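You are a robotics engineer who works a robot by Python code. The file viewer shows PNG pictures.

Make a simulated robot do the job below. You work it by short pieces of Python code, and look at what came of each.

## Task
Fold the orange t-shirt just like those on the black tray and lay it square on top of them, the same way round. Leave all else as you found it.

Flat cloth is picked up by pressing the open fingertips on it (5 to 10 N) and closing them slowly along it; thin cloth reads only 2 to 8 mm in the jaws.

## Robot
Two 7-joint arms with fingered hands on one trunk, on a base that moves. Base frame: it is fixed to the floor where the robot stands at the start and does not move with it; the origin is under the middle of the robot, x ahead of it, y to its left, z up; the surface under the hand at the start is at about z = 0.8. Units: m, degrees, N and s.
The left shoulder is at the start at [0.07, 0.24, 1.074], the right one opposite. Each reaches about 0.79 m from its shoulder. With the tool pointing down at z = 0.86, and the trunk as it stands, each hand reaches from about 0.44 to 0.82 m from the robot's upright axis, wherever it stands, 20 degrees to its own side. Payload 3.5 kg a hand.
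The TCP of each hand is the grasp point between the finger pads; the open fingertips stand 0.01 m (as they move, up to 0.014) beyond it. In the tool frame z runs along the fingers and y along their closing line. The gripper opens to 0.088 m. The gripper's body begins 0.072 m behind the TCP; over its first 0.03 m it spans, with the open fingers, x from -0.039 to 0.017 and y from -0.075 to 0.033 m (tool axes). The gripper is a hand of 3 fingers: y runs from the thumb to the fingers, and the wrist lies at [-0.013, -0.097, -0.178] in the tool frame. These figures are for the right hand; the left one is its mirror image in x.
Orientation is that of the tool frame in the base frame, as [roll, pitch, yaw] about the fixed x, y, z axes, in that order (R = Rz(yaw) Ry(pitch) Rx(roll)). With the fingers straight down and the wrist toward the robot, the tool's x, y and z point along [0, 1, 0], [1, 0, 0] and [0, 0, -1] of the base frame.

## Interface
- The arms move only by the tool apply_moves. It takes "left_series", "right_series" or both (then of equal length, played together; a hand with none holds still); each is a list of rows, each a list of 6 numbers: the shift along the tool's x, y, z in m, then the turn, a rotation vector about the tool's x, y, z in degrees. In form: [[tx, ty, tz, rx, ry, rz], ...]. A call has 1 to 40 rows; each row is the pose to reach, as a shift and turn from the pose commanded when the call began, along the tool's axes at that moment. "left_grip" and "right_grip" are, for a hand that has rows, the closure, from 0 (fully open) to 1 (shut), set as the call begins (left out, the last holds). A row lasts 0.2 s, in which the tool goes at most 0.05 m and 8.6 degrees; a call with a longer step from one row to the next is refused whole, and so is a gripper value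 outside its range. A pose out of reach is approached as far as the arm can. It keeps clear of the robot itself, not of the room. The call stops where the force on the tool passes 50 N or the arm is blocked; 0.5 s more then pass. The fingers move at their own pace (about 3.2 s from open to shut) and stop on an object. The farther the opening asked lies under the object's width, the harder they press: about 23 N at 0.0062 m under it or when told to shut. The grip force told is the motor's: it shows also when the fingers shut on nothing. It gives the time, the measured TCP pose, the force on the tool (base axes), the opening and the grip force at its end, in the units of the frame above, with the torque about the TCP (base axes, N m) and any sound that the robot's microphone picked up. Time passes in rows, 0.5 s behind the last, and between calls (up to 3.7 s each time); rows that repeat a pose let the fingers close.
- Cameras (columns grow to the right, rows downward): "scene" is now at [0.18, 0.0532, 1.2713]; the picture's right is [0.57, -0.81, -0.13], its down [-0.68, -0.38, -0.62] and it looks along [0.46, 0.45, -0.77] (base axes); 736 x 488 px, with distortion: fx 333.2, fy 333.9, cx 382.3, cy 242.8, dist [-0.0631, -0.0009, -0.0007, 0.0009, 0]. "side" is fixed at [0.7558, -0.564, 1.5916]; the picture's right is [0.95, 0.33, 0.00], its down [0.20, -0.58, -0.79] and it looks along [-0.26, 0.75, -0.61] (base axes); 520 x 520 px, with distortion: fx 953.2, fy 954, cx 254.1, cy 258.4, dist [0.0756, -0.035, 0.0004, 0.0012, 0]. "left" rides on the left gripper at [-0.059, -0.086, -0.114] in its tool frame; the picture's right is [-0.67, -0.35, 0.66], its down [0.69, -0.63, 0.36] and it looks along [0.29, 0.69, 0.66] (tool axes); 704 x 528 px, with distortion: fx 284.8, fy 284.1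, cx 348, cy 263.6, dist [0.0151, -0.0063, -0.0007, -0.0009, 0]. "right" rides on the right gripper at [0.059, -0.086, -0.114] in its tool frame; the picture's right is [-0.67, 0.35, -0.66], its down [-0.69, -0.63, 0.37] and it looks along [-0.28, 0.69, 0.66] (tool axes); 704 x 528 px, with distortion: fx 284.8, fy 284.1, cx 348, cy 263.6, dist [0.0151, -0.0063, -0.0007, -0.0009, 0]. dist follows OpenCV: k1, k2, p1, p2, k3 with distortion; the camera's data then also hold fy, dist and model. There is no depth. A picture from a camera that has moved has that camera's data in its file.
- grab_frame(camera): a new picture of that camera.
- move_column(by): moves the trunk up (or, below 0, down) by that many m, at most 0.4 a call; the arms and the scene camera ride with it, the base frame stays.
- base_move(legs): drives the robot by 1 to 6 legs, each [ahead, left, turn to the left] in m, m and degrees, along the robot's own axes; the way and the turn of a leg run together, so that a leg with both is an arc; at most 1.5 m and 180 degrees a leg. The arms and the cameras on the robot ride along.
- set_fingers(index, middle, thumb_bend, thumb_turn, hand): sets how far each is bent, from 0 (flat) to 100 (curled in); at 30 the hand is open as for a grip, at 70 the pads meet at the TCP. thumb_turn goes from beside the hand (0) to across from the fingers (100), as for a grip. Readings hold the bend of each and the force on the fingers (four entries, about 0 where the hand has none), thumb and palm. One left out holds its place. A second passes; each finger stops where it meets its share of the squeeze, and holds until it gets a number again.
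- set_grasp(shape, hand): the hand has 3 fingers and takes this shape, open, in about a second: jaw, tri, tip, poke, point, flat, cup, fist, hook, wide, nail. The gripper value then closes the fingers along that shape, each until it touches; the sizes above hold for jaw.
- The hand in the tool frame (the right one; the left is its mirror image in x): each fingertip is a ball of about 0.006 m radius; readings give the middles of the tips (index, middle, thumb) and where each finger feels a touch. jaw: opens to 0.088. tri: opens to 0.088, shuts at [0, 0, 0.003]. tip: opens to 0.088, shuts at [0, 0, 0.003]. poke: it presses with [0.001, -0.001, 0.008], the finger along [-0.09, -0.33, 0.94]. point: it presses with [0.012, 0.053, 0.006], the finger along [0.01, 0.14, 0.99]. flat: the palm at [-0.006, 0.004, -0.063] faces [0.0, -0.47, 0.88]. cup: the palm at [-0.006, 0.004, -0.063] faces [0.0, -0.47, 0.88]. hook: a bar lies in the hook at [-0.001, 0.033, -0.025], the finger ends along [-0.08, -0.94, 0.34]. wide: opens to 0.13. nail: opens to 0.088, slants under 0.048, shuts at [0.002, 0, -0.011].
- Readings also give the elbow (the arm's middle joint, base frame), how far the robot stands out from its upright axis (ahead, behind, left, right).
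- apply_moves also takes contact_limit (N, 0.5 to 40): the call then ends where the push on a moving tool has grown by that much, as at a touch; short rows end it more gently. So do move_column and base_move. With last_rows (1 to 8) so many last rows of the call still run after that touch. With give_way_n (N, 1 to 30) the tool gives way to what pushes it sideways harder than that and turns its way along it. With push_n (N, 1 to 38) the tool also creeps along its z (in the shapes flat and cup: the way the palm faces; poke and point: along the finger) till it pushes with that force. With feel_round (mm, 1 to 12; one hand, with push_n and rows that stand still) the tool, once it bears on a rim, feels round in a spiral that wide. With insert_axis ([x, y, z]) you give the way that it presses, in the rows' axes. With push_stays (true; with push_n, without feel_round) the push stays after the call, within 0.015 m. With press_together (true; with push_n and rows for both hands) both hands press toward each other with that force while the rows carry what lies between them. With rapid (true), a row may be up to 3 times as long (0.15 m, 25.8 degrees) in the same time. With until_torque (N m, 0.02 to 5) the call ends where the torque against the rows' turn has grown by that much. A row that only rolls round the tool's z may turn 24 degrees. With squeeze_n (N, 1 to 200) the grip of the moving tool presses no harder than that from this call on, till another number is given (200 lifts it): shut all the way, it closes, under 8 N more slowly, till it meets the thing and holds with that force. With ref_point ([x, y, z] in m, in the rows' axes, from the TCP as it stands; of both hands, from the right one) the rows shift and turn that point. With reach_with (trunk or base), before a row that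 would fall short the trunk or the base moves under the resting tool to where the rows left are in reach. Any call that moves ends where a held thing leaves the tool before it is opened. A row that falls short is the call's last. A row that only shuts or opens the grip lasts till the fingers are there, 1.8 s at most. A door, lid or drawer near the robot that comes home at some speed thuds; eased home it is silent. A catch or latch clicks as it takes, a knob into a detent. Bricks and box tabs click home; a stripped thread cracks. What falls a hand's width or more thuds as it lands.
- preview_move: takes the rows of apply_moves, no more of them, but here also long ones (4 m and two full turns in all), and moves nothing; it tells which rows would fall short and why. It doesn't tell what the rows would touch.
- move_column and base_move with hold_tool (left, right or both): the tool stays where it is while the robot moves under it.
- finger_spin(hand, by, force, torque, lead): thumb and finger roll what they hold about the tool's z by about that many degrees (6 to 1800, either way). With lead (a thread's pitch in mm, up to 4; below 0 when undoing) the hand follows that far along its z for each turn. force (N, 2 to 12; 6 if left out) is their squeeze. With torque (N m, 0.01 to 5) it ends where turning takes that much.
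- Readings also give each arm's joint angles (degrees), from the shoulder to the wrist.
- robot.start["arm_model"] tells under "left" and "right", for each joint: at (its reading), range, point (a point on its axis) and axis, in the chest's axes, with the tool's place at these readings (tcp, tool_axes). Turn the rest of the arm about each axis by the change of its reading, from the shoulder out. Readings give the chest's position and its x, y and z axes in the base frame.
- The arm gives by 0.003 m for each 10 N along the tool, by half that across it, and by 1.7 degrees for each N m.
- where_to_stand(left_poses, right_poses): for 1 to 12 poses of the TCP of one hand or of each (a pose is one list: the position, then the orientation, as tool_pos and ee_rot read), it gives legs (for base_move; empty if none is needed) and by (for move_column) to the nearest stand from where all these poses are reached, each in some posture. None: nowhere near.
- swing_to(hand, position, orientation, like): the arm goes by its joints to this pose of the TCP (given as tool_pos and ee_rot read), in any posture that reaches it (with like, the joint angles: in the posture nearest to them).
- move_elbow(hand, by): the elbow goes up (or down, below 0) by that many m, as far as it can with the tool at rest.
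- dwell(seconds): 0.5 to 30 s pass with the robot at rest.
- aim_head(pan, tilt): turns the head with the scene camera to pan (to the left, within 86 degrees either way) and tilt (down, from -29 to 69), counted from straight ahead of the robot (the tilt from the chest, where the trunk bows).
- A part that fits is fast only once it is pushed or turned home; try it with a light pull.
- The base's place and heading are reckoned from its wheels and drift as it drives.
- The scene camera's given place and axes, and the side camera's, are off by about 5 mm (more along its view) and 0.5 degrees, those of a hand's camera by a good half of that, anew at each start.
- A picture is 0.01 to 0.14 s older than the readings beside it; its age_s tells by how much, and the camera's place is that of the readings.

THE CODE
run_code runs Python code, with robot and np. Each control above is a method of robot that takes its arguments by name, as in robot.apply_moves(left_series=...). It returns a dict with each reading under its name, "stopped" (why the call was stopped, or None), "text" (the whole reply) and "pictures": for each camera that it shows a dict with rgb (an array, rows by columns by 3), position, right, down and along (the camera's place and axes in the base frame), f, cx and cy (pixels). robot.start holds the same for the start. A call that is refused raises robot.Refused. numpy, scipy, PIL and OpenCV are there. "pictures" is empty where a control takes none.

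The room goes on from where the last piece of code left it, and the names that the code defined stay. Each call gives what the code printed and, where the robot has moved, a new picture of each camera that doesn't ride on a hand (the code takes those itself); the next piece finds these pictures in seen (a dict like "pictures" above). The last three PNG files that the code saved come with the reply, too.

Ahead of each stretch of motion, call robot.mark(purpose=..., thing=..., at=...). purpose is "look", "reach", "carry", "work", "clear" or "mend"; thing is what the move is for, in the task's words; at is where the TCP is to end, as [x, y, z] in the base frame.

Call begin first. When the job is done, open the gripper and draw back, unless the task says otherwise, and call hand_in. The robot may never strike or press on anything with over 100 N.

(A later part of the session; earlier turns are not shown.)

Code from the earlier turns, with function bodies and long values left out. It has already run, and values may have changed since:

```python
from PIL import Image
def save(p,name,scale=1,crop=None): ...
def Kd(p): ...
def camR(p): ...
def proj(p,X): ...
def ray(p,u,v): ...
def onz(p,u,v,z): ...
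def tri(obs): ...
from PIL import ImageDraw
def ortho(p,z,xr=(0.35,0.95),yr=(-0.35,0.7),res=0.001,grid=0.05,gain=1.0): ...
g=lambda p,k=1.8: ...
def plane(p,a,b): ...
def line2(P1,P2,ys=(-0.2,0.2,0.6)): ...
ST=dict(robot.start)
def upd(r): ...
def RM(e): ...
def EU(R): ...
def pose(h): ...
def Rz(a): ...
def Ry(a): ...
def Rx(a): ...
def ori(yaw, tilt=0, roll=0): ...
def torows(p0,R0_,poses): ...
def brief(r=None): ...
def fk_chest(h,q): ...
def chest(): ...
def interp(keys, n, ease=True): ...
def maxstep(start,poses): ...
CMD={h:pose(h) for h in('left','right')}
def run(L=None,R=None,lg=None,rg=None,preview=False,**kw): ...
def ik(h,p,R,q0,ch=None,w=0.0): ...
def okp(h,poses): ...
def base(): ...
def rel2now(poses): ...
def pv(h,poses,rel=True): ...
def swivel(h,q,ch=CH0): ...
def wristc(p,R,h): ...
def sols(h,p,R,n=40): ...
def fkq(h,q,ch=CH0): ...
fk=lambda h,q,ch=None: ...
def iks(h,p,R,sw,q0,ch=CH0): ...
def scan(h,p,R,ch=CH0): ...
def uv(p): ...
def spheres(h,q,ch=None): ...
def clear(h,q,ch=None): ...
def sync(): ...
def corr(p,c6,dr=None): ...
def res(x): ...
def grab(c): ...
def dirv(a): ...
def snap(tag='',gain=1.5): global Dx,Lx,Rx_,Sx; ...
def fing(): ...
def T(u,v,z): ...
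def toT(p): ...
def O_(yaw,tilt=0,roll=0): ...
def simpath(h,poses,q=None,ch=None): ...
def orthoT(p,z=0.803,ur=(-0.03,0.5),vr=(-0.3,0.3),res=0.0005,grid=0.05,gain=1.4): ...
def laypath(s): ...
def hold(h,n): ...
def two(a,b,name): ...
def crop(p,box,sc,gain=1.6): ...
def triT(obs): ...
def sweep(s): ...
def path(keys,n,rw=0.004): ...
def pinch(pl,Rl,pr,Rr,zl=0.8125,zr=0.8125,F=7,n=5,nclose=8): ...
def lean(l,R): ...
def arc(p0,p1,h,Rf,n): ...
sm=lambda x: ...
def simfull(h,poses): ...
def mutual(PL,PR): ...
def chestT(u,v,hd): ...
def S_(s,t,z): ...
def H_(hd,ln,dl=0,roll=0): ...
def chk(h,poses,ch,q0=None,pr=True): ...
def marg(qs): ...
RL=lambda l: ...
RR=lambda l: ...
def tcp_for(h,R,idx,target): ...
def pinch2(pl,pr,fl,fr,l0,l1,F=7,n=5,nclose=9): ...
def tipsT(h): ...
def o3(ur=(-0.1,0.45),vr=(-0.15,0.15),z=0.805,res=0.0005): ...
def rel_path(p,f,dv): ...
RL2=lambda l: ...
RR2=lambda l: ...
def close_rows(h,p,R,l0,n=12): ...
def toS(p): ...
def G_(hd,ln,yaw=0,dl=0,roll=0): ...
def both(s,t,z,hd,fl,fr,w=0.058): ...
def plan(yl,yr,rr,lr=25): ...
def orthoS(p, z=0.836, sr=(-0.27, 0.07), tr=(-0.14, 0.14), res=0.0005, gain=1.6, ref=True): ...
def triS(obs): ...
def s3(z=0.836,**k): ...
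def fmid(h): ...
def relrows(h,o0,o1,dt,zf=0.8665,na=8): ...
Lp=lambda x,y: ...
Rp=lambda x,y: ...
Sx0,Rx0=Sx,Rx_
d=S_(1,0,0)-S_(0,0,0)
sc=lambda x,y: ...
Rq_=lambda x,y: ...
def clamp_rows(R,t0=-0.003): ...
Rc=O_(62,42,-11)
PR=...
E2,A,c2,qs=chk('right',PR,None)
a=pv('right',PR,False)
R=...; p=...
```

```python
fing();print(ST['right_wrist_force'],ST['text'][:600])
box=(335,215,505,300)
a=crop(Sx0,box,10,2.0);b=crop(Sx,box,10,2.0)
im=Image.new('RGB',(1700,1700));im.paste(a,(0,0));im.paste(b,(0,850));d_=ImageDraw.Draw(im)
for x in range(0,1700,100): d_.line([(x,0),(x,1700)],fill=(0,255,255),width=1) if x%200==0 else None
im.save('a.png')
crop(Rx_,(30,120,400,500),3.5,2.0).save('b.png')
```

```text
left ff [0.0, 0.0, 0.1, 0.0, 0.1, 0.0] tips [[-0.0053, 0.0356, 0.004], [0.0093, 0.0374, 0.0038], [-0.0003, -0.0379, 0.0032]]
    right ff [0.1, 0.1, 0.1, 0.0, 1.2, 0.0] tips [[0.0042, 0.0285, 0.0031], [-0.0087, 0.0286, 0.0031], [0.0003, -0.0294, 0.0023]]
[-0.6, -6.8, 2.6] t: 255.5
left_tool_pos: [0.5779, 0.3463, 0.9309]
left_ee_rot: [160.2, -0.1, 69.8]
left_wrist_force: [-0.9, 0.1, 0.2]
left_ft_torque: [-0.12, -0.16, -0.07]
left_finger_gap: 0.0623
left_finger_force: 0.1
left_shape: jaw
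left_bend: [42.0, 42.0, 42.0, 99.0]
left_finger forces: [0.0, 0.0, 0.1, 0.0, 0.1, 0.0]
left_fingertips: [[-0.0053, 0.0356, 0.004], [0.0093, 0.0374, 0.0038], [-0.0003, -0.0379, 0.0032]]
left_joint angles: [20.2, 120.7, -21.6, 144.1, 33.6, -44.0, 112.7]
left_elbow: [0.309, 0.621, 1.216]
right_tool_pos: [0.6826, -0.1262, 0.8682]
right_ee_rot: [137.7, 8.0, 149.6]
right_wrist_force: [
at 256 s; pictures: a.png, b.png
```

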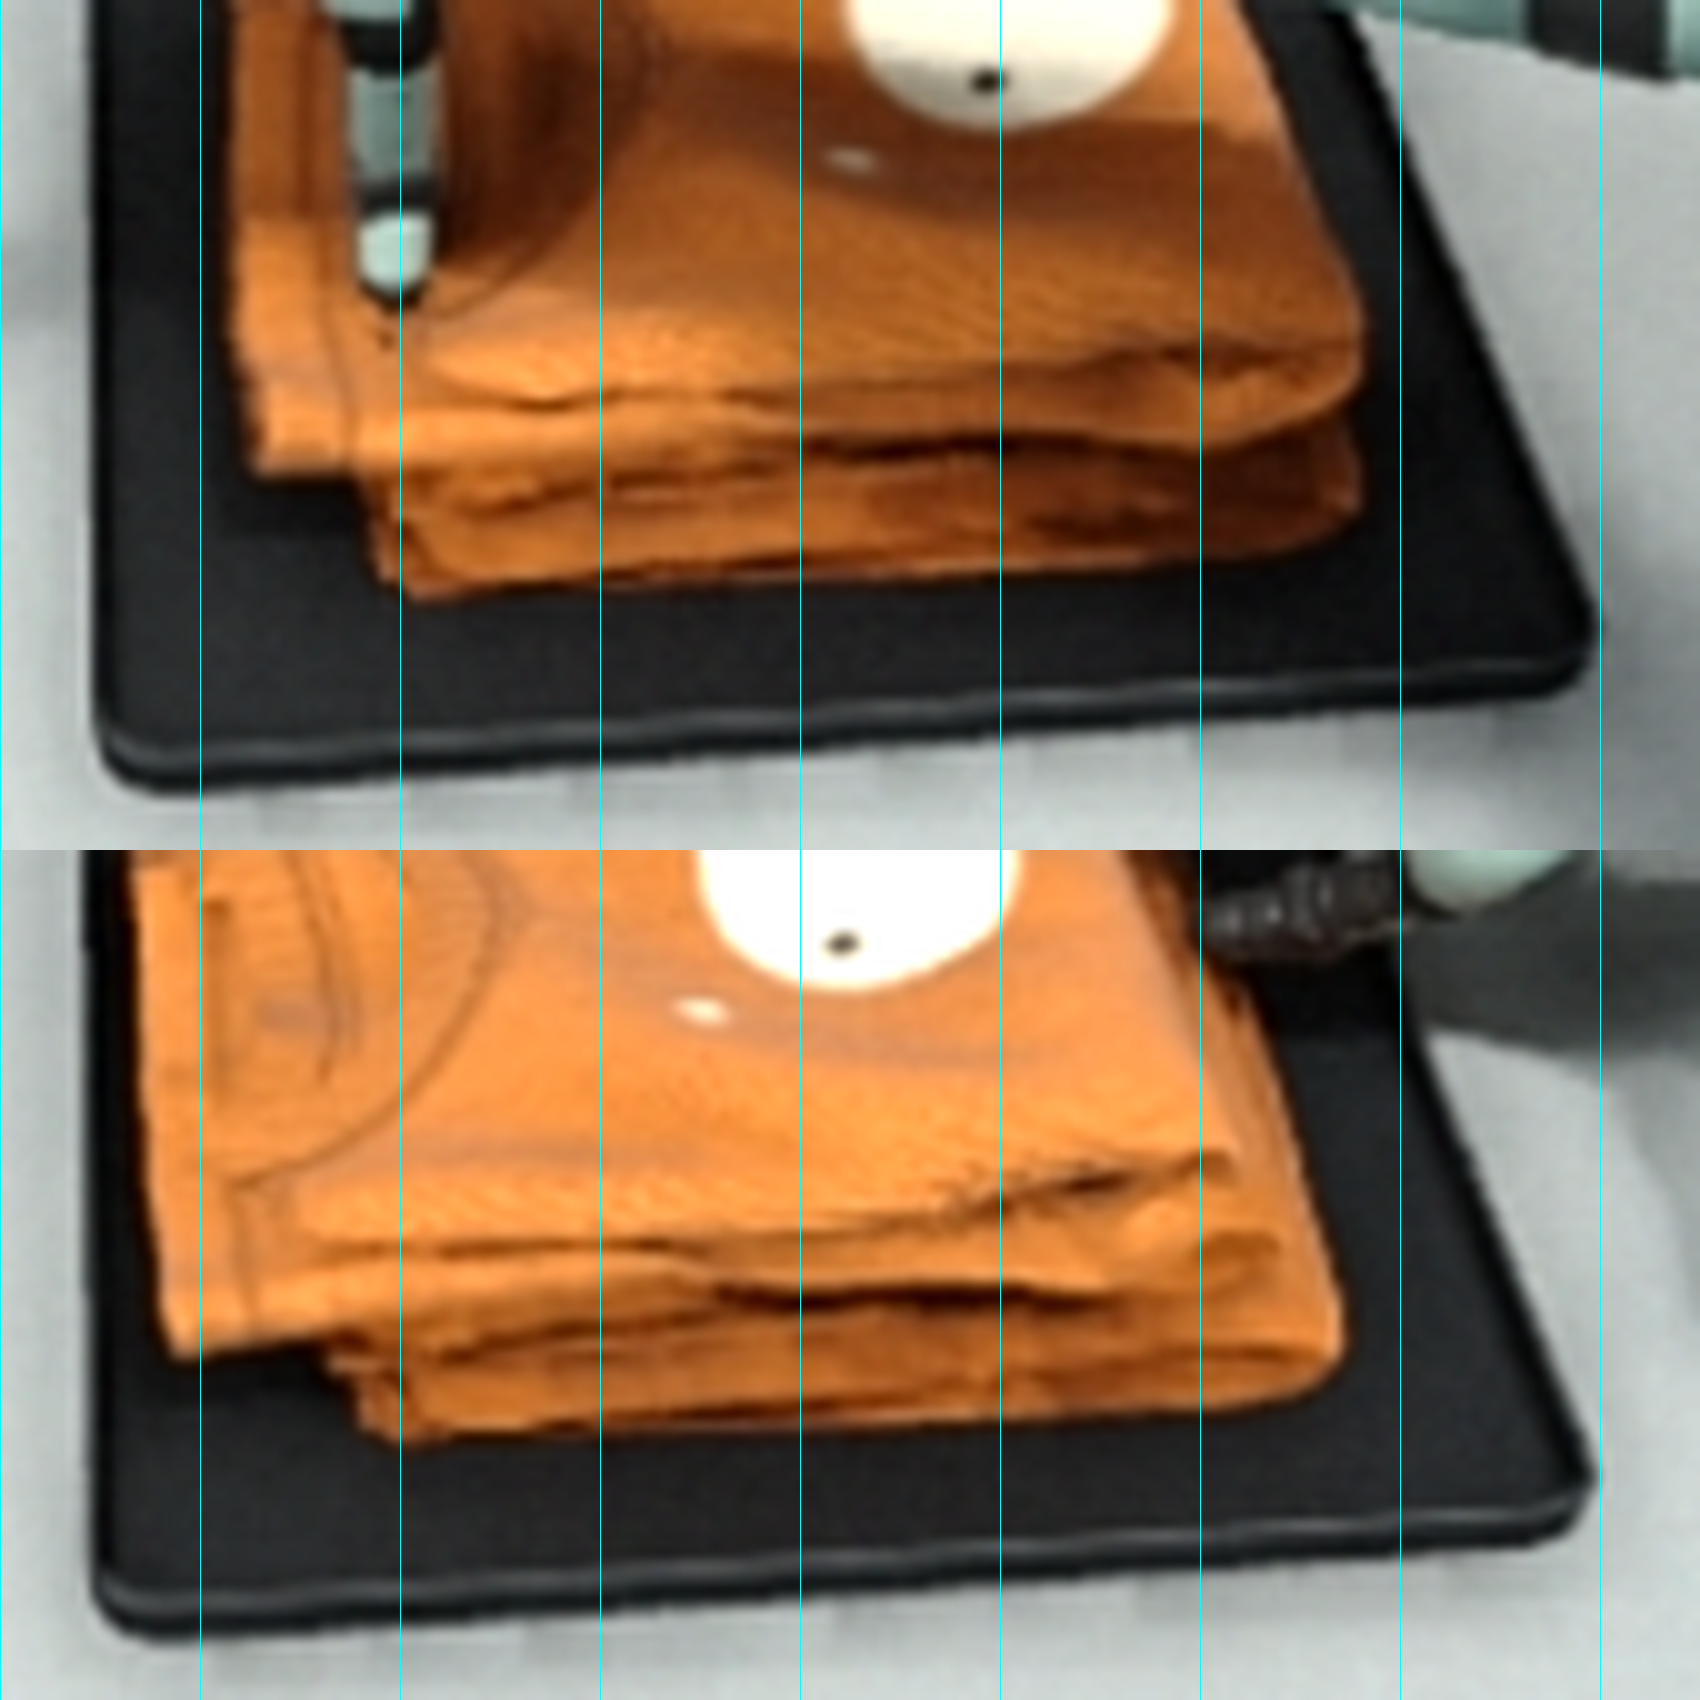

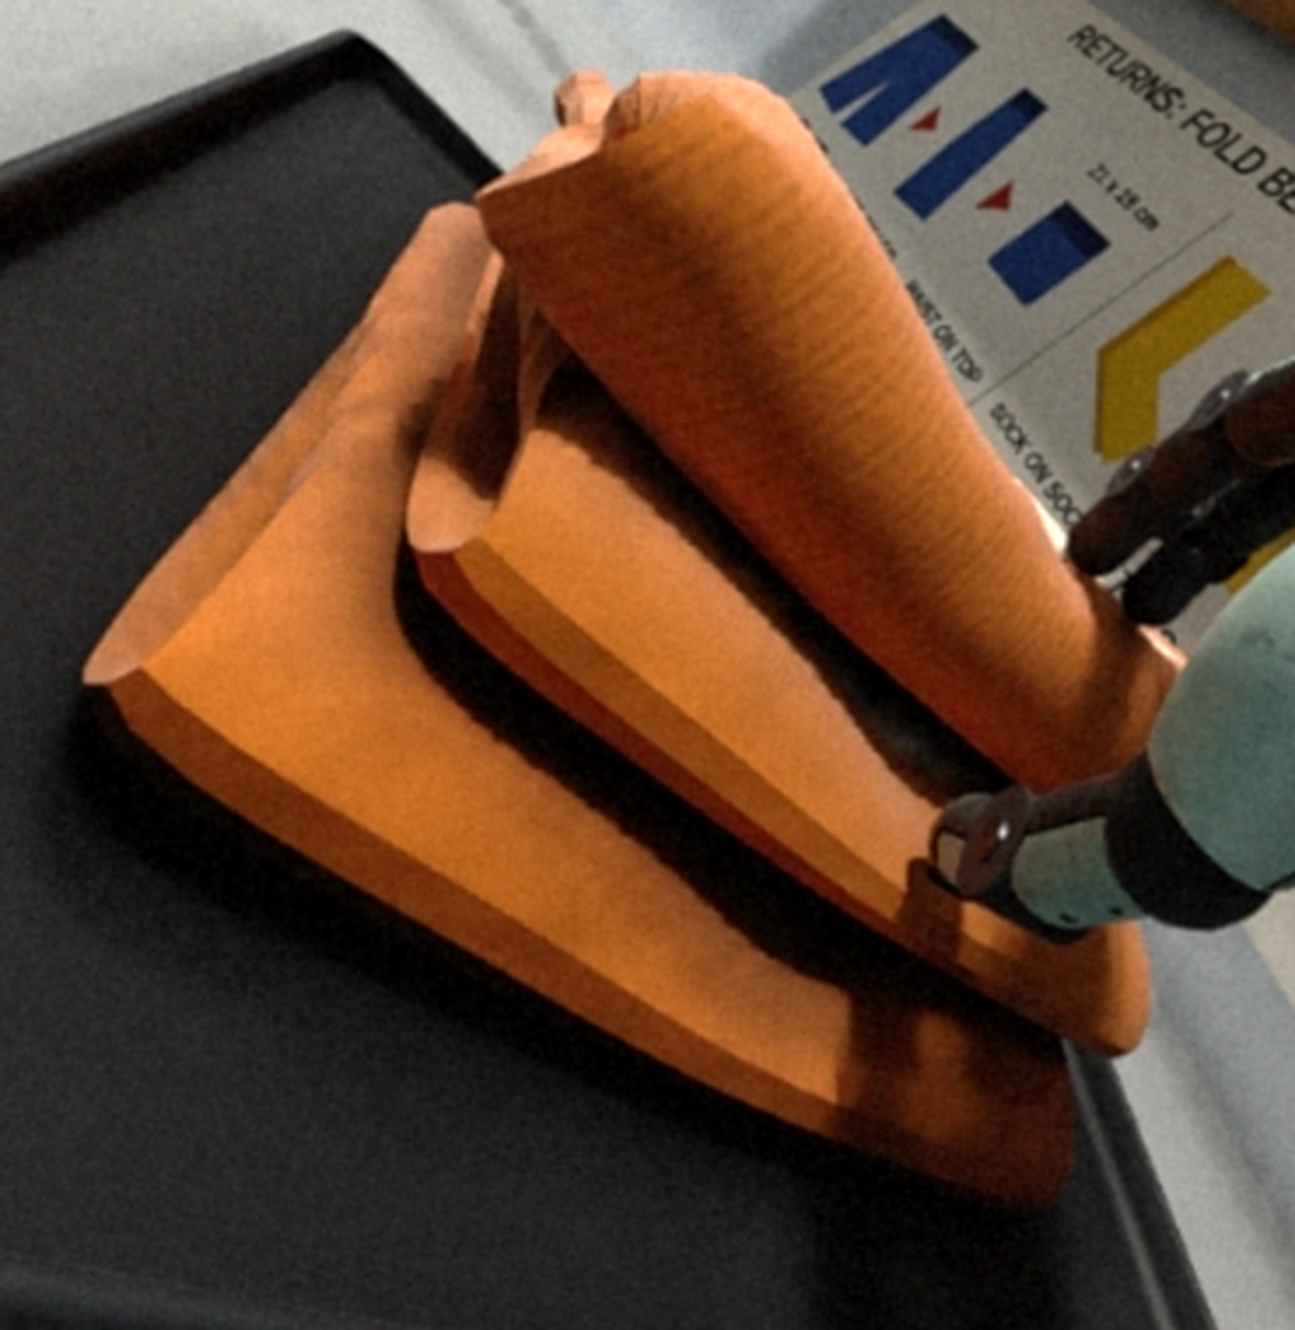

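```python
sync();Sx1=Sx
def by_thumb(s,t,z,y,R=Rc): return (S_(s,t,z)-R@np.array([0,-y,0.0028]),R)
n=10;P=[]
for i in range(n):
    a=(i+1)/n;y=max(0.0294-0.00275*(i+1),0.007)
    P.append(by_thumb(-0.183+0.029*min(1,max(0,(i-0.5)/8)),-0.006+0.004*a,0.8525,y))
P+=[P[-1]]
print([np.round(toS(p+R@np.array([0,max(0.0294-0.00275*(i+1),0.007),0.003])),3).tolist() for i,(p,R) in enumerate(P)])
robot.mark(purpose='mend',thing='folded orange t-shirt (square it on the stack)',at=list(map(float,P[-1][0]-d*0.02)))
r=run(None,P,rg=1.0);fing()
p,R=pose('right');print([np.round(toS(p+R@t),4) for t in tipsT('right')])
snap();two(crop(Sx,(335,160,515,310),5.4,1.6),crop(Rx_,(100,168,460,528),2.25,1.6),'a.png')
```

```text
[[-0.145, 0.005, 0.888], [-0.147, 0.004, 0.884], [-0.147, 0.003, 0.881], [-0.147, 0.003, 0.877], [-0.148, 0.002, 0.873], [-0.148, 0.001, 0.87], [-0.148, 0.001, 0.866], [-0.149, 0.0, 0.862], [-0.146, 0.0, 0.862], [-0.144, 0.001, 0.862], [-0.144, 0.001, 0.862]]
t 258.5 stopped None base [0.0592, 0.1674, -15.3] chest [0.0985, 0.1574, 1.0794]
  left [0.5779, 0.3464, 0.9308] [160.2, -0.1, 69.9] F [-0.9, 0.1, 0.2] gap 0.0623 gf 0.0 elb [0.309, 0.621, 1.216] q [20.1, 120.6, -21.5, 144.1, 33.6, -44.1, 112.6]
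  right [0.6844, -0.1138, 0.8597] [137.2, 7.9, 149.5] F [0.8, -4.1, 2.5] gap 0.0 gf 23.8 elb [0.302, -0.247, 0.935] q [63.0, 32.8, -23.4, 50.9, 141.4, -72.8, -69.1]
    left ff [0.0, 0.1, 0.0, 0.0, 0.0, 0.1] tips [[-0.0053, 0.0356, 0.004], [0.0093, 0.0374, 0.0038], [-0.0003, -0.0379, 0.0032]]
    right ff [0.0, 0.0, 0.0, 0.0, 0.3, 0.1] tips [[0.0046, 0.0011, 0.003], [-0.0079, 0.0018, 0.0043], [-0.001, -0.0083, 0.0028]]
[array([-0.146 , -0.0045,  0.8576]), array([-0.1495,  0.0075,  0.8589]), array([-0.155 , -0.0013,  0.8522])]
at 259 s; pictures: scene, side, hands.png, a.png
```

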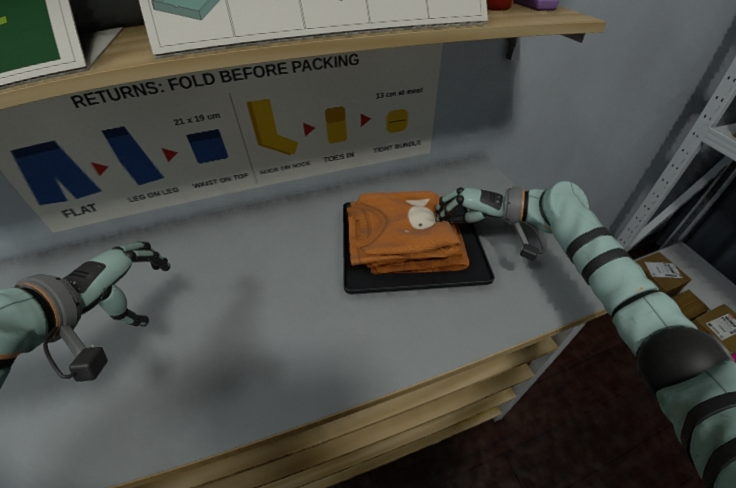

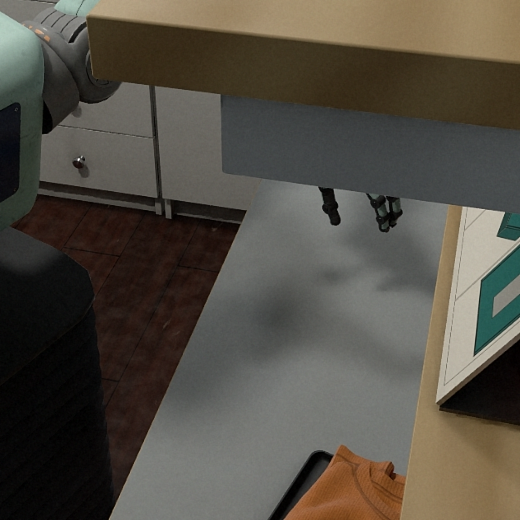

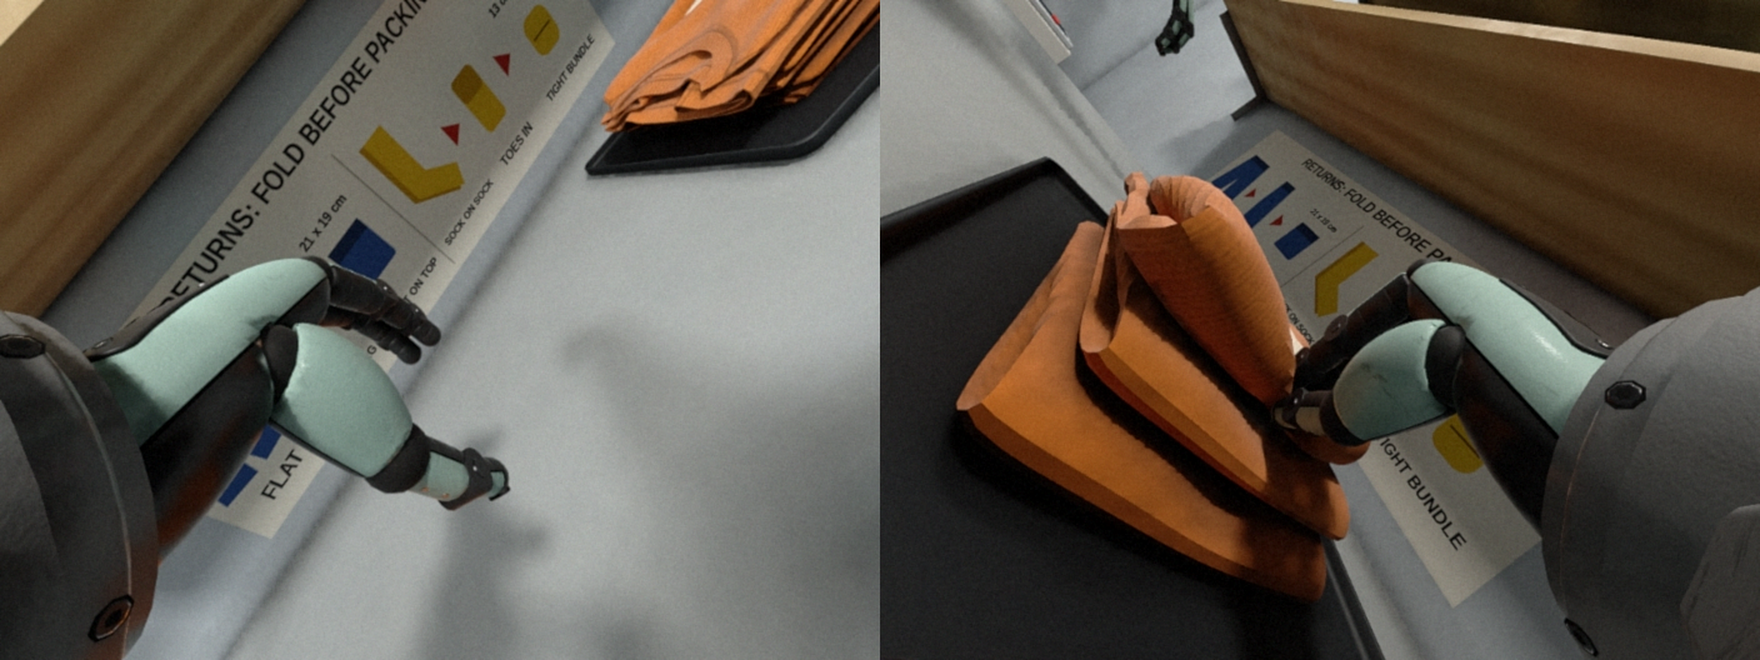

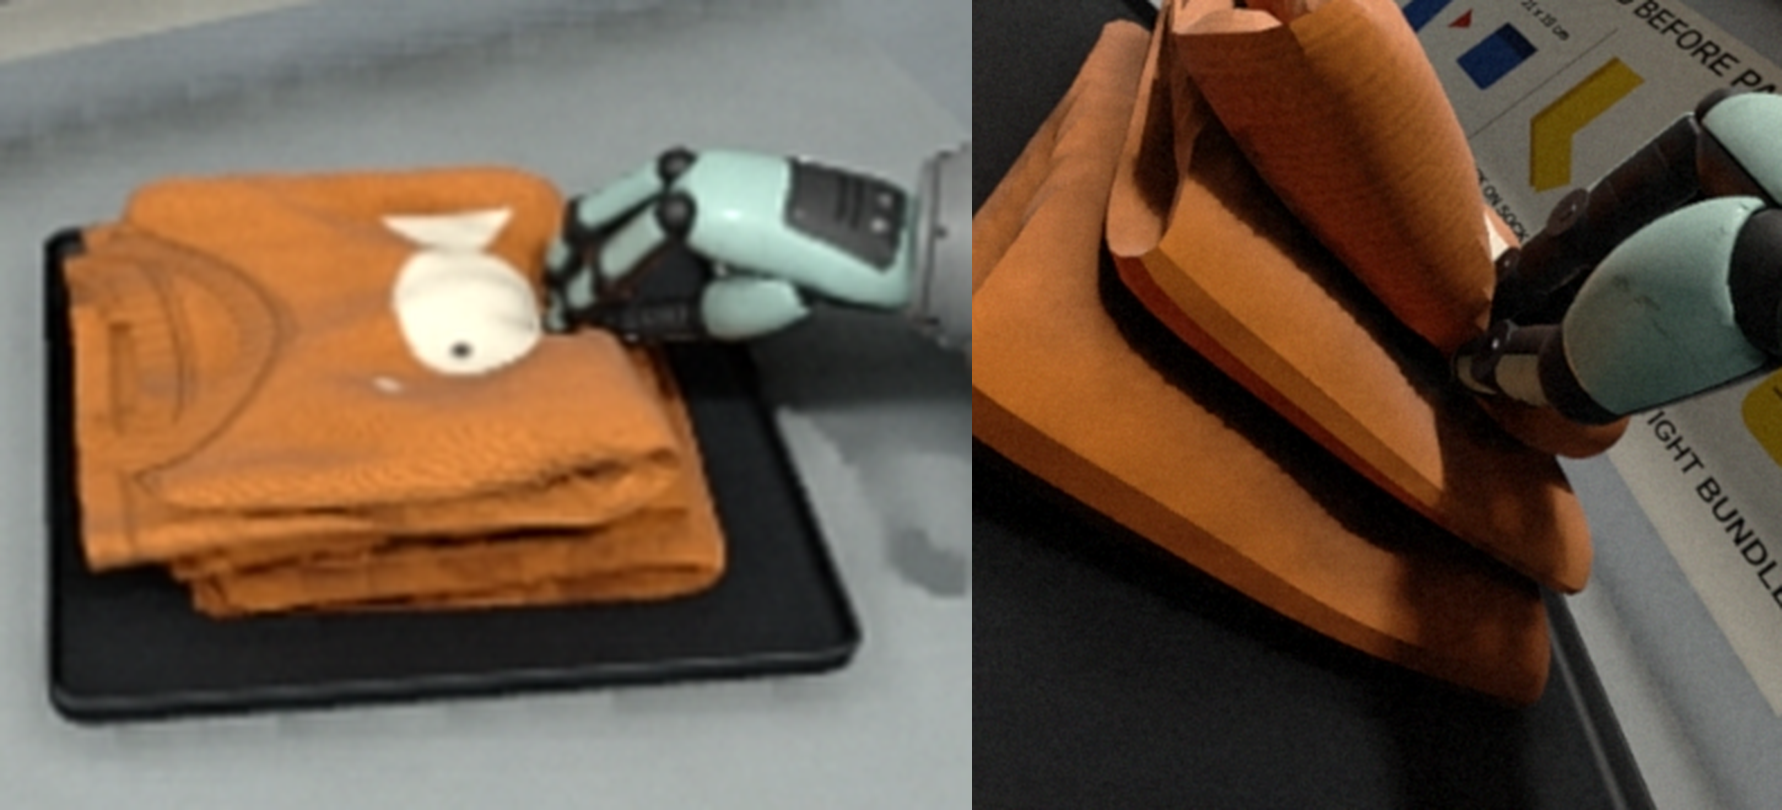

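```python
sync();p,R=CMD['right'];e=S_(0,1,0)-S_(0,0,0)
P=path([CMD['right'],(p-d*0.026+e*0.005+[0,0,0.001],R)],7)
robot.mark(purpose='mend',thing='folded orange t-shirt (square it on the stack)',at=list(map(float,P[-1][0])))
r=run(None,P);fing()
p,R=pose('right');print([np.round(toS(p+R@t),4) for t in tipsT('right')])
snap();two(crop(Sx,(335,160,515,310),5.4,1.6),crop(Rx_,(60,120,460,528),2,1.6),'a.png')
ims=[orthoS(Sx,z,res=0.00055) for z in (0.836,0.85,0.866)]
im=Image.new('RGB',(ims[0].width*3,ims[0].height))
for i,a in enumerate(ims): im.paste(a,(i*a.width,0))
im.save('o.png')
```

```text
t 260.3 stopped None base [0.0592, 0.1674, -15.3] chest [0.0993, 0.1574, 1.0788]
  left [0.5782, 0.3464, 0.9307] [160.2, -0.1, 69.9] F [-0.8, 0.0, 0.2] gap 0.0623 gf 0.0 elb [0.308, 0.62, 1.217] q [20.4, 120.9, -21.7, 144.2, 33.5, -43.9, 112.9]
  right [0.6859, -0.1401, 0.8596] [137.2, 7.8, 149.5] F [0.8, 0.1, 1.9] gap 0.0 gf 9.9 elb [0.308, -0.245, 0.94] q [64.5, 32.1, -18.4, 44.7, 141.2, -79.8, -68.9]
    left ff [0.1, 0.0, 0.0, 0.0, 0.0, 0.1] tips [[-0.0053, 0.0356, 0.004], [0.0093, 0.0374, 0.0038], [-0.0003, -0.0379, 0.0032]]
    right ff [0.0, 0.0, 0.0, 0.0, 0.1, 0.0] tips [[0.0026, 0.0031, 0.0024], [-0.0084, -0.0048, 0.0015], [-0.0014, -0.0081, 0.0025]]
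[array([-0.1715,  0.0027,  0.8596]), array([-0.1818,  0.0109,  0.8564]), array([-0.181 ,  0.0042,  0.8525])]
at 260 s; pictures: scene, side, hands.png, a.png, o.png
```

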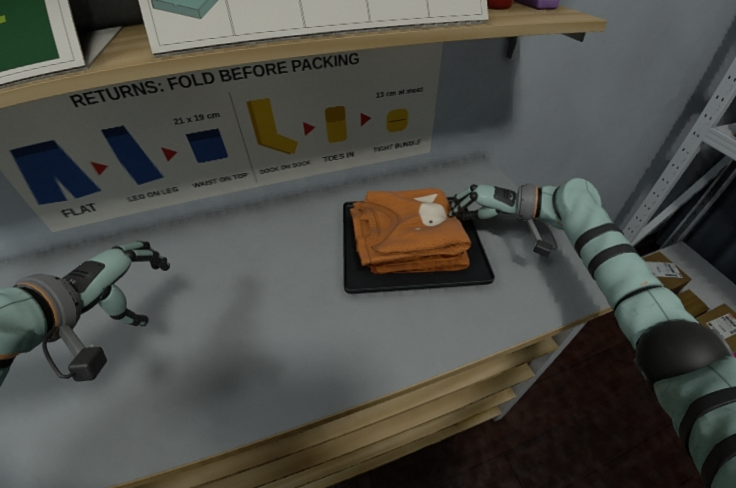

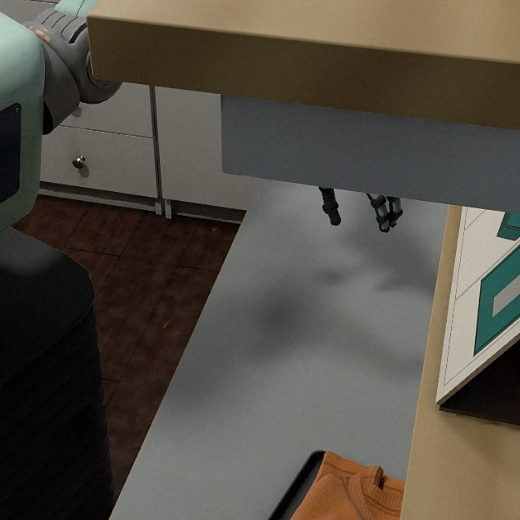

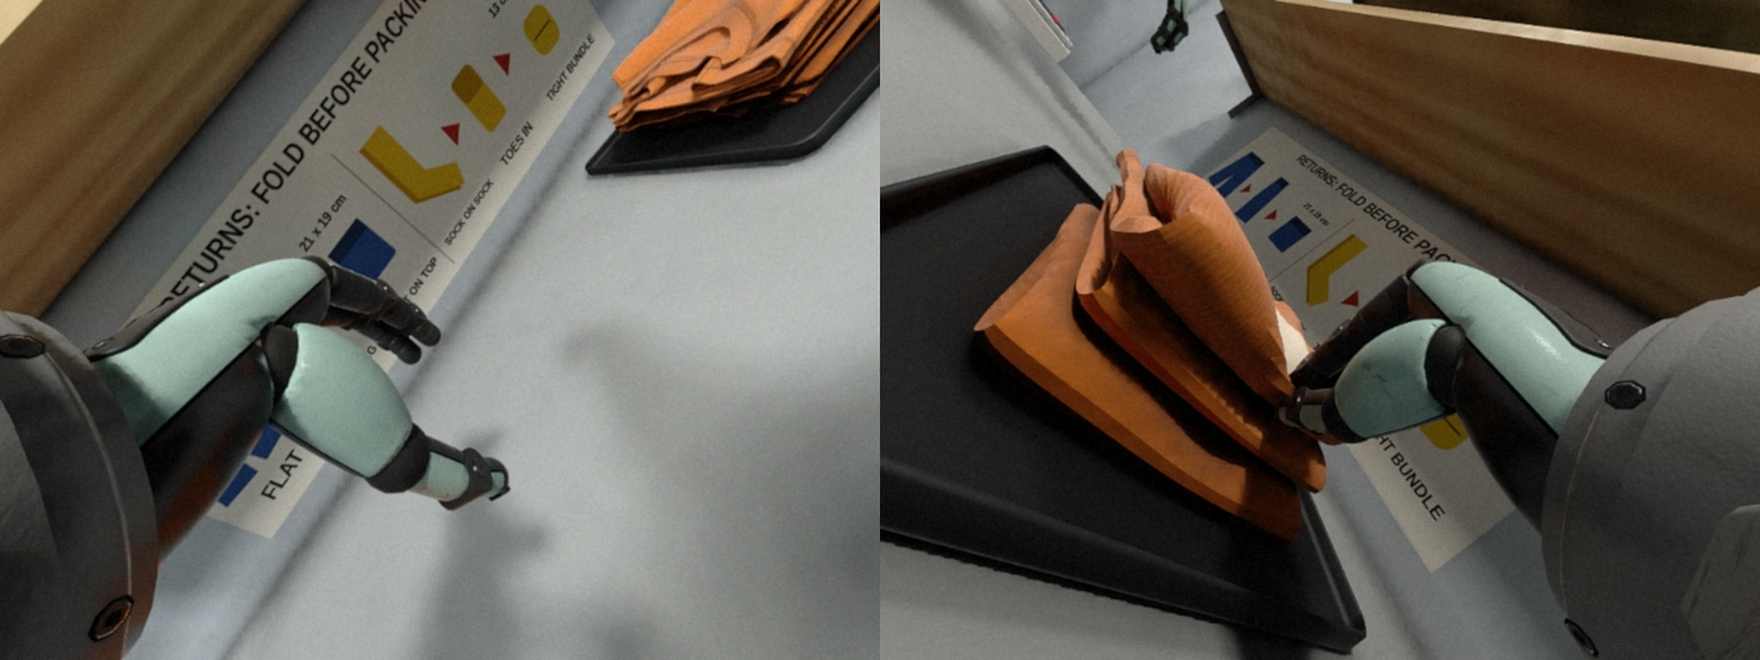

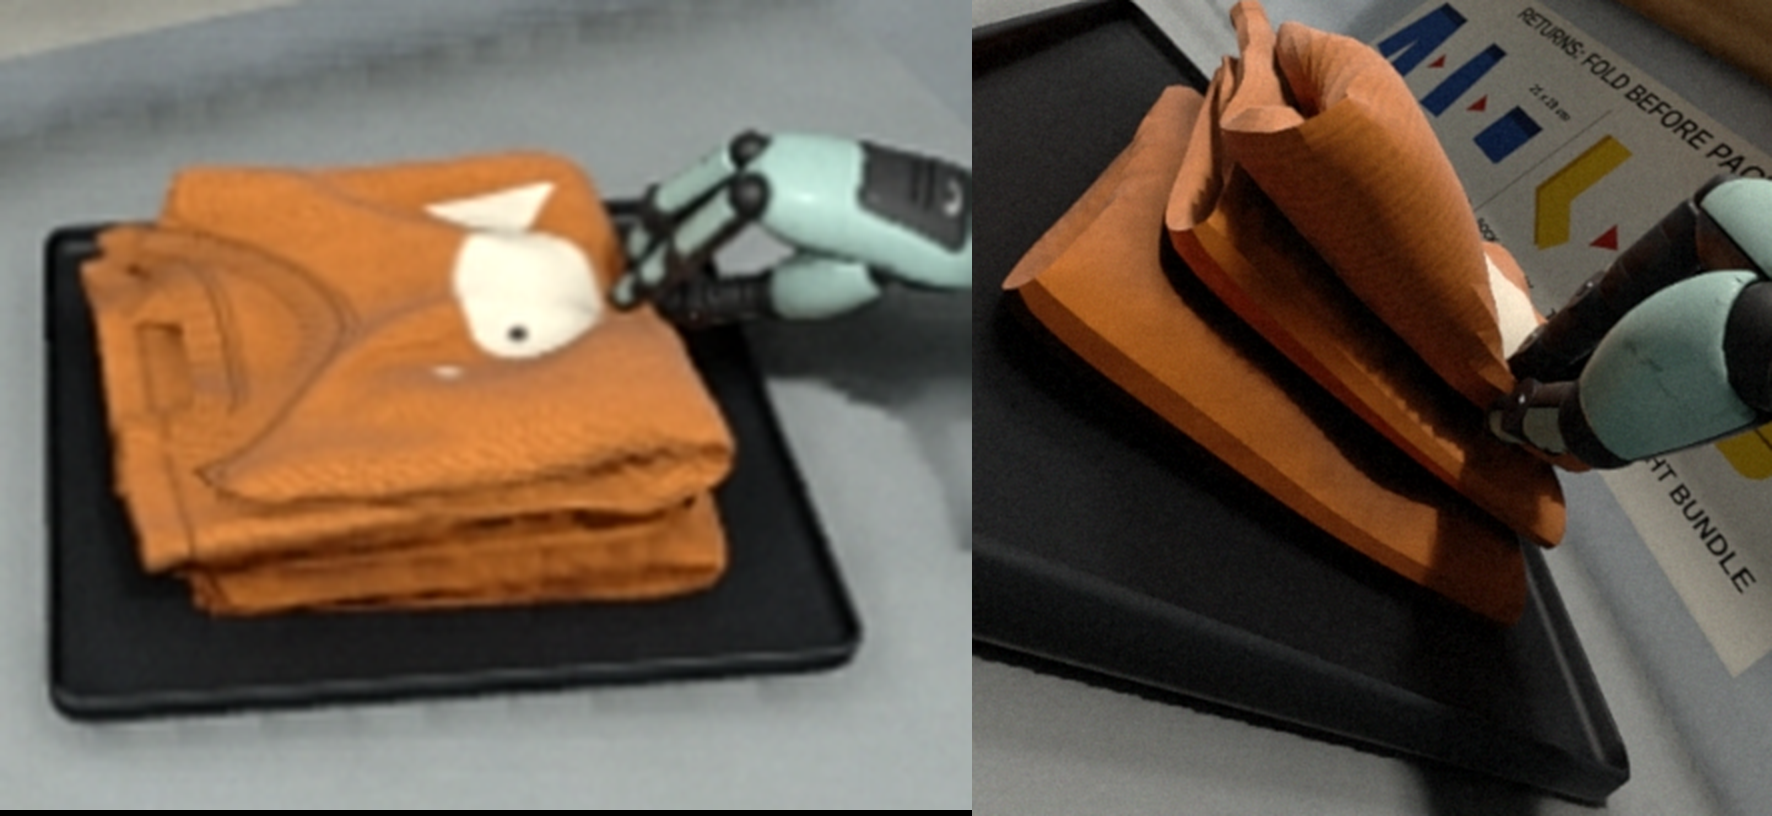

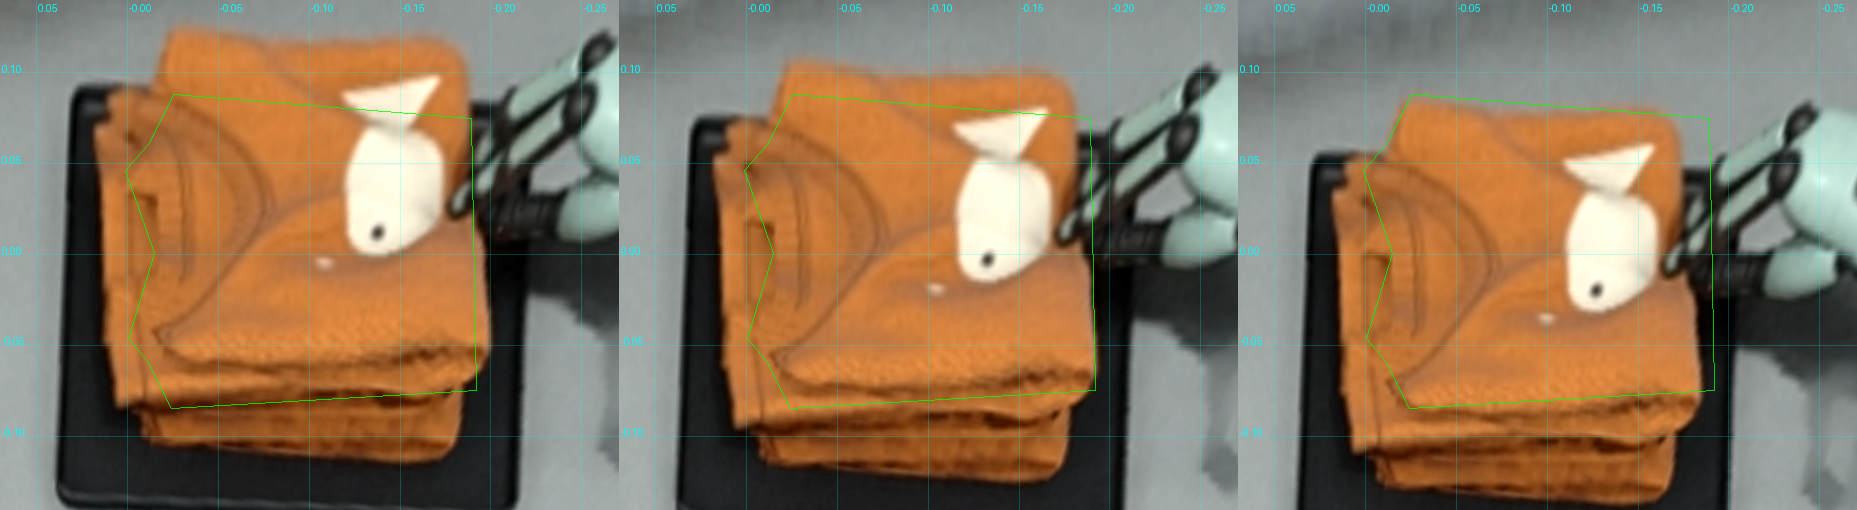

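```python
sync();p,R=CMD['right']
P=path([CMD['right'],(p-d*0.011+e*0.001,R)],4)
robot.mark(purpose='mend',thing='folded orange t-shirt (square it on the stack)',at=list(map(float,P[-1][0])))
r=run(None,P);fing()
p,R=pose('right');th=toS(p+R@tipsT('right')[2]);print(th)
P=[by_thumb(th[0]-0.003*(i+1),th[1],0.854+0.0003*i,min(0.008+0.00275*(i+1),0.03)) for i in range(8)]
P+=path([P[-1],(S_(-0.222,-0.012,0.895),O_(52,34,-8)),(S_(-0.215,-0.045,0.925),O_(25,18,-3)),(S_(-0.195,-0.06,0.935),O_(2,6,0))],14)
print(maxstep(CMD['right'],P))
E2,A,c2,qs=chk('right',P,None);print(E2,c2,marg(qs));a=pv('right',P,False);print(a)
if 'every row' in a and c2[0]>0.035:
    robot.mark(purpose='clear',thing='folded orange t-shirt',at=list(map(float,P[-1][0])))
    run(None,P,rg=0.0)
snap();two(crop(Sx,(330,160,510,310),5.4,1.6),crop(Rx_,(0,60,400,460),2.025,1.6),'a.png');s3(0.865)
```

```text
t 262.1 stopped None base [0.0592, 0.1674, -15.3] chest [0.0992, 0.1575, 1.0789]
  left [0.5782, 0.3465, 0.9307] [160.2, -0.1, 69.9] F [-0.9, 0.1, 0.3] gap 0.0623 gf 0.0 elb [0.308, 0.62, 1.217] q [20.3, 120.9, -21.7, 144.2, 33.5, -43.9, 112.9]
  right [0.6848, -0.1509, 0.8605] [137.3, 7.8, 149.5] F [0.3, -1.6, 0.3] gap 0.0 gf 10.2 elb [0.309, -0.247, 0.945] q [65.2, 32.6, -17.8, 42.5, 142.3, -82.0, -69.2]
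    left ff [0.1, 0.1, 0.0, 0.0, 0.0, 0.0] tips [[-0.0053, 0.0356, 0.004], [0.0093, 0.0374, 0.0038], [-0.0003, -0.0379, 0.0032]]
    right ff [0.0, 0.0, 0.0, 0.0, 0.0, 0.0] tips [[0.0026, 0.0031, 0.0024], [-0.0084, -0.0048, 0.0015], [-0.0014, -0.0081, 0.0025]]
[-0.1918  0.0046  0.8534]
(np.float64(0.01209566914823153), np.float64(6.4464072660011995))
1.8614796931089995e-07 [0.118 0.05 ] 21.0
every row is in reach
t 266.7 stopped None base [0.0592, 0.1674, -15.3] chest [0.0987, 0.1577, 1.0799]
  left [0.5782, 0.3466, 0.9307] [160.2, -0.1, 69.9] F [-1.2, -0.2, 0.1] gap 0.0623 gf 0.2 elb [0.309, 0.621, 1.215] q [19.9, 120.4, -21.3, 144.0, 33.7, -44.2, 112.5]
  right [0.6191, -0.1488, 0.9361] [173.9, 0.1, 96.7] F [-1.2, -3.7, 0.2] gap 0.08 gf 0.1 elb [0.267, -0.331, 1.057] q [78.0, 60.6, -50.9, 100.4, 82.6, -75.6, 57.6]
at 267 s; pictures: scene, side, hands.png, a.png, o.png
```

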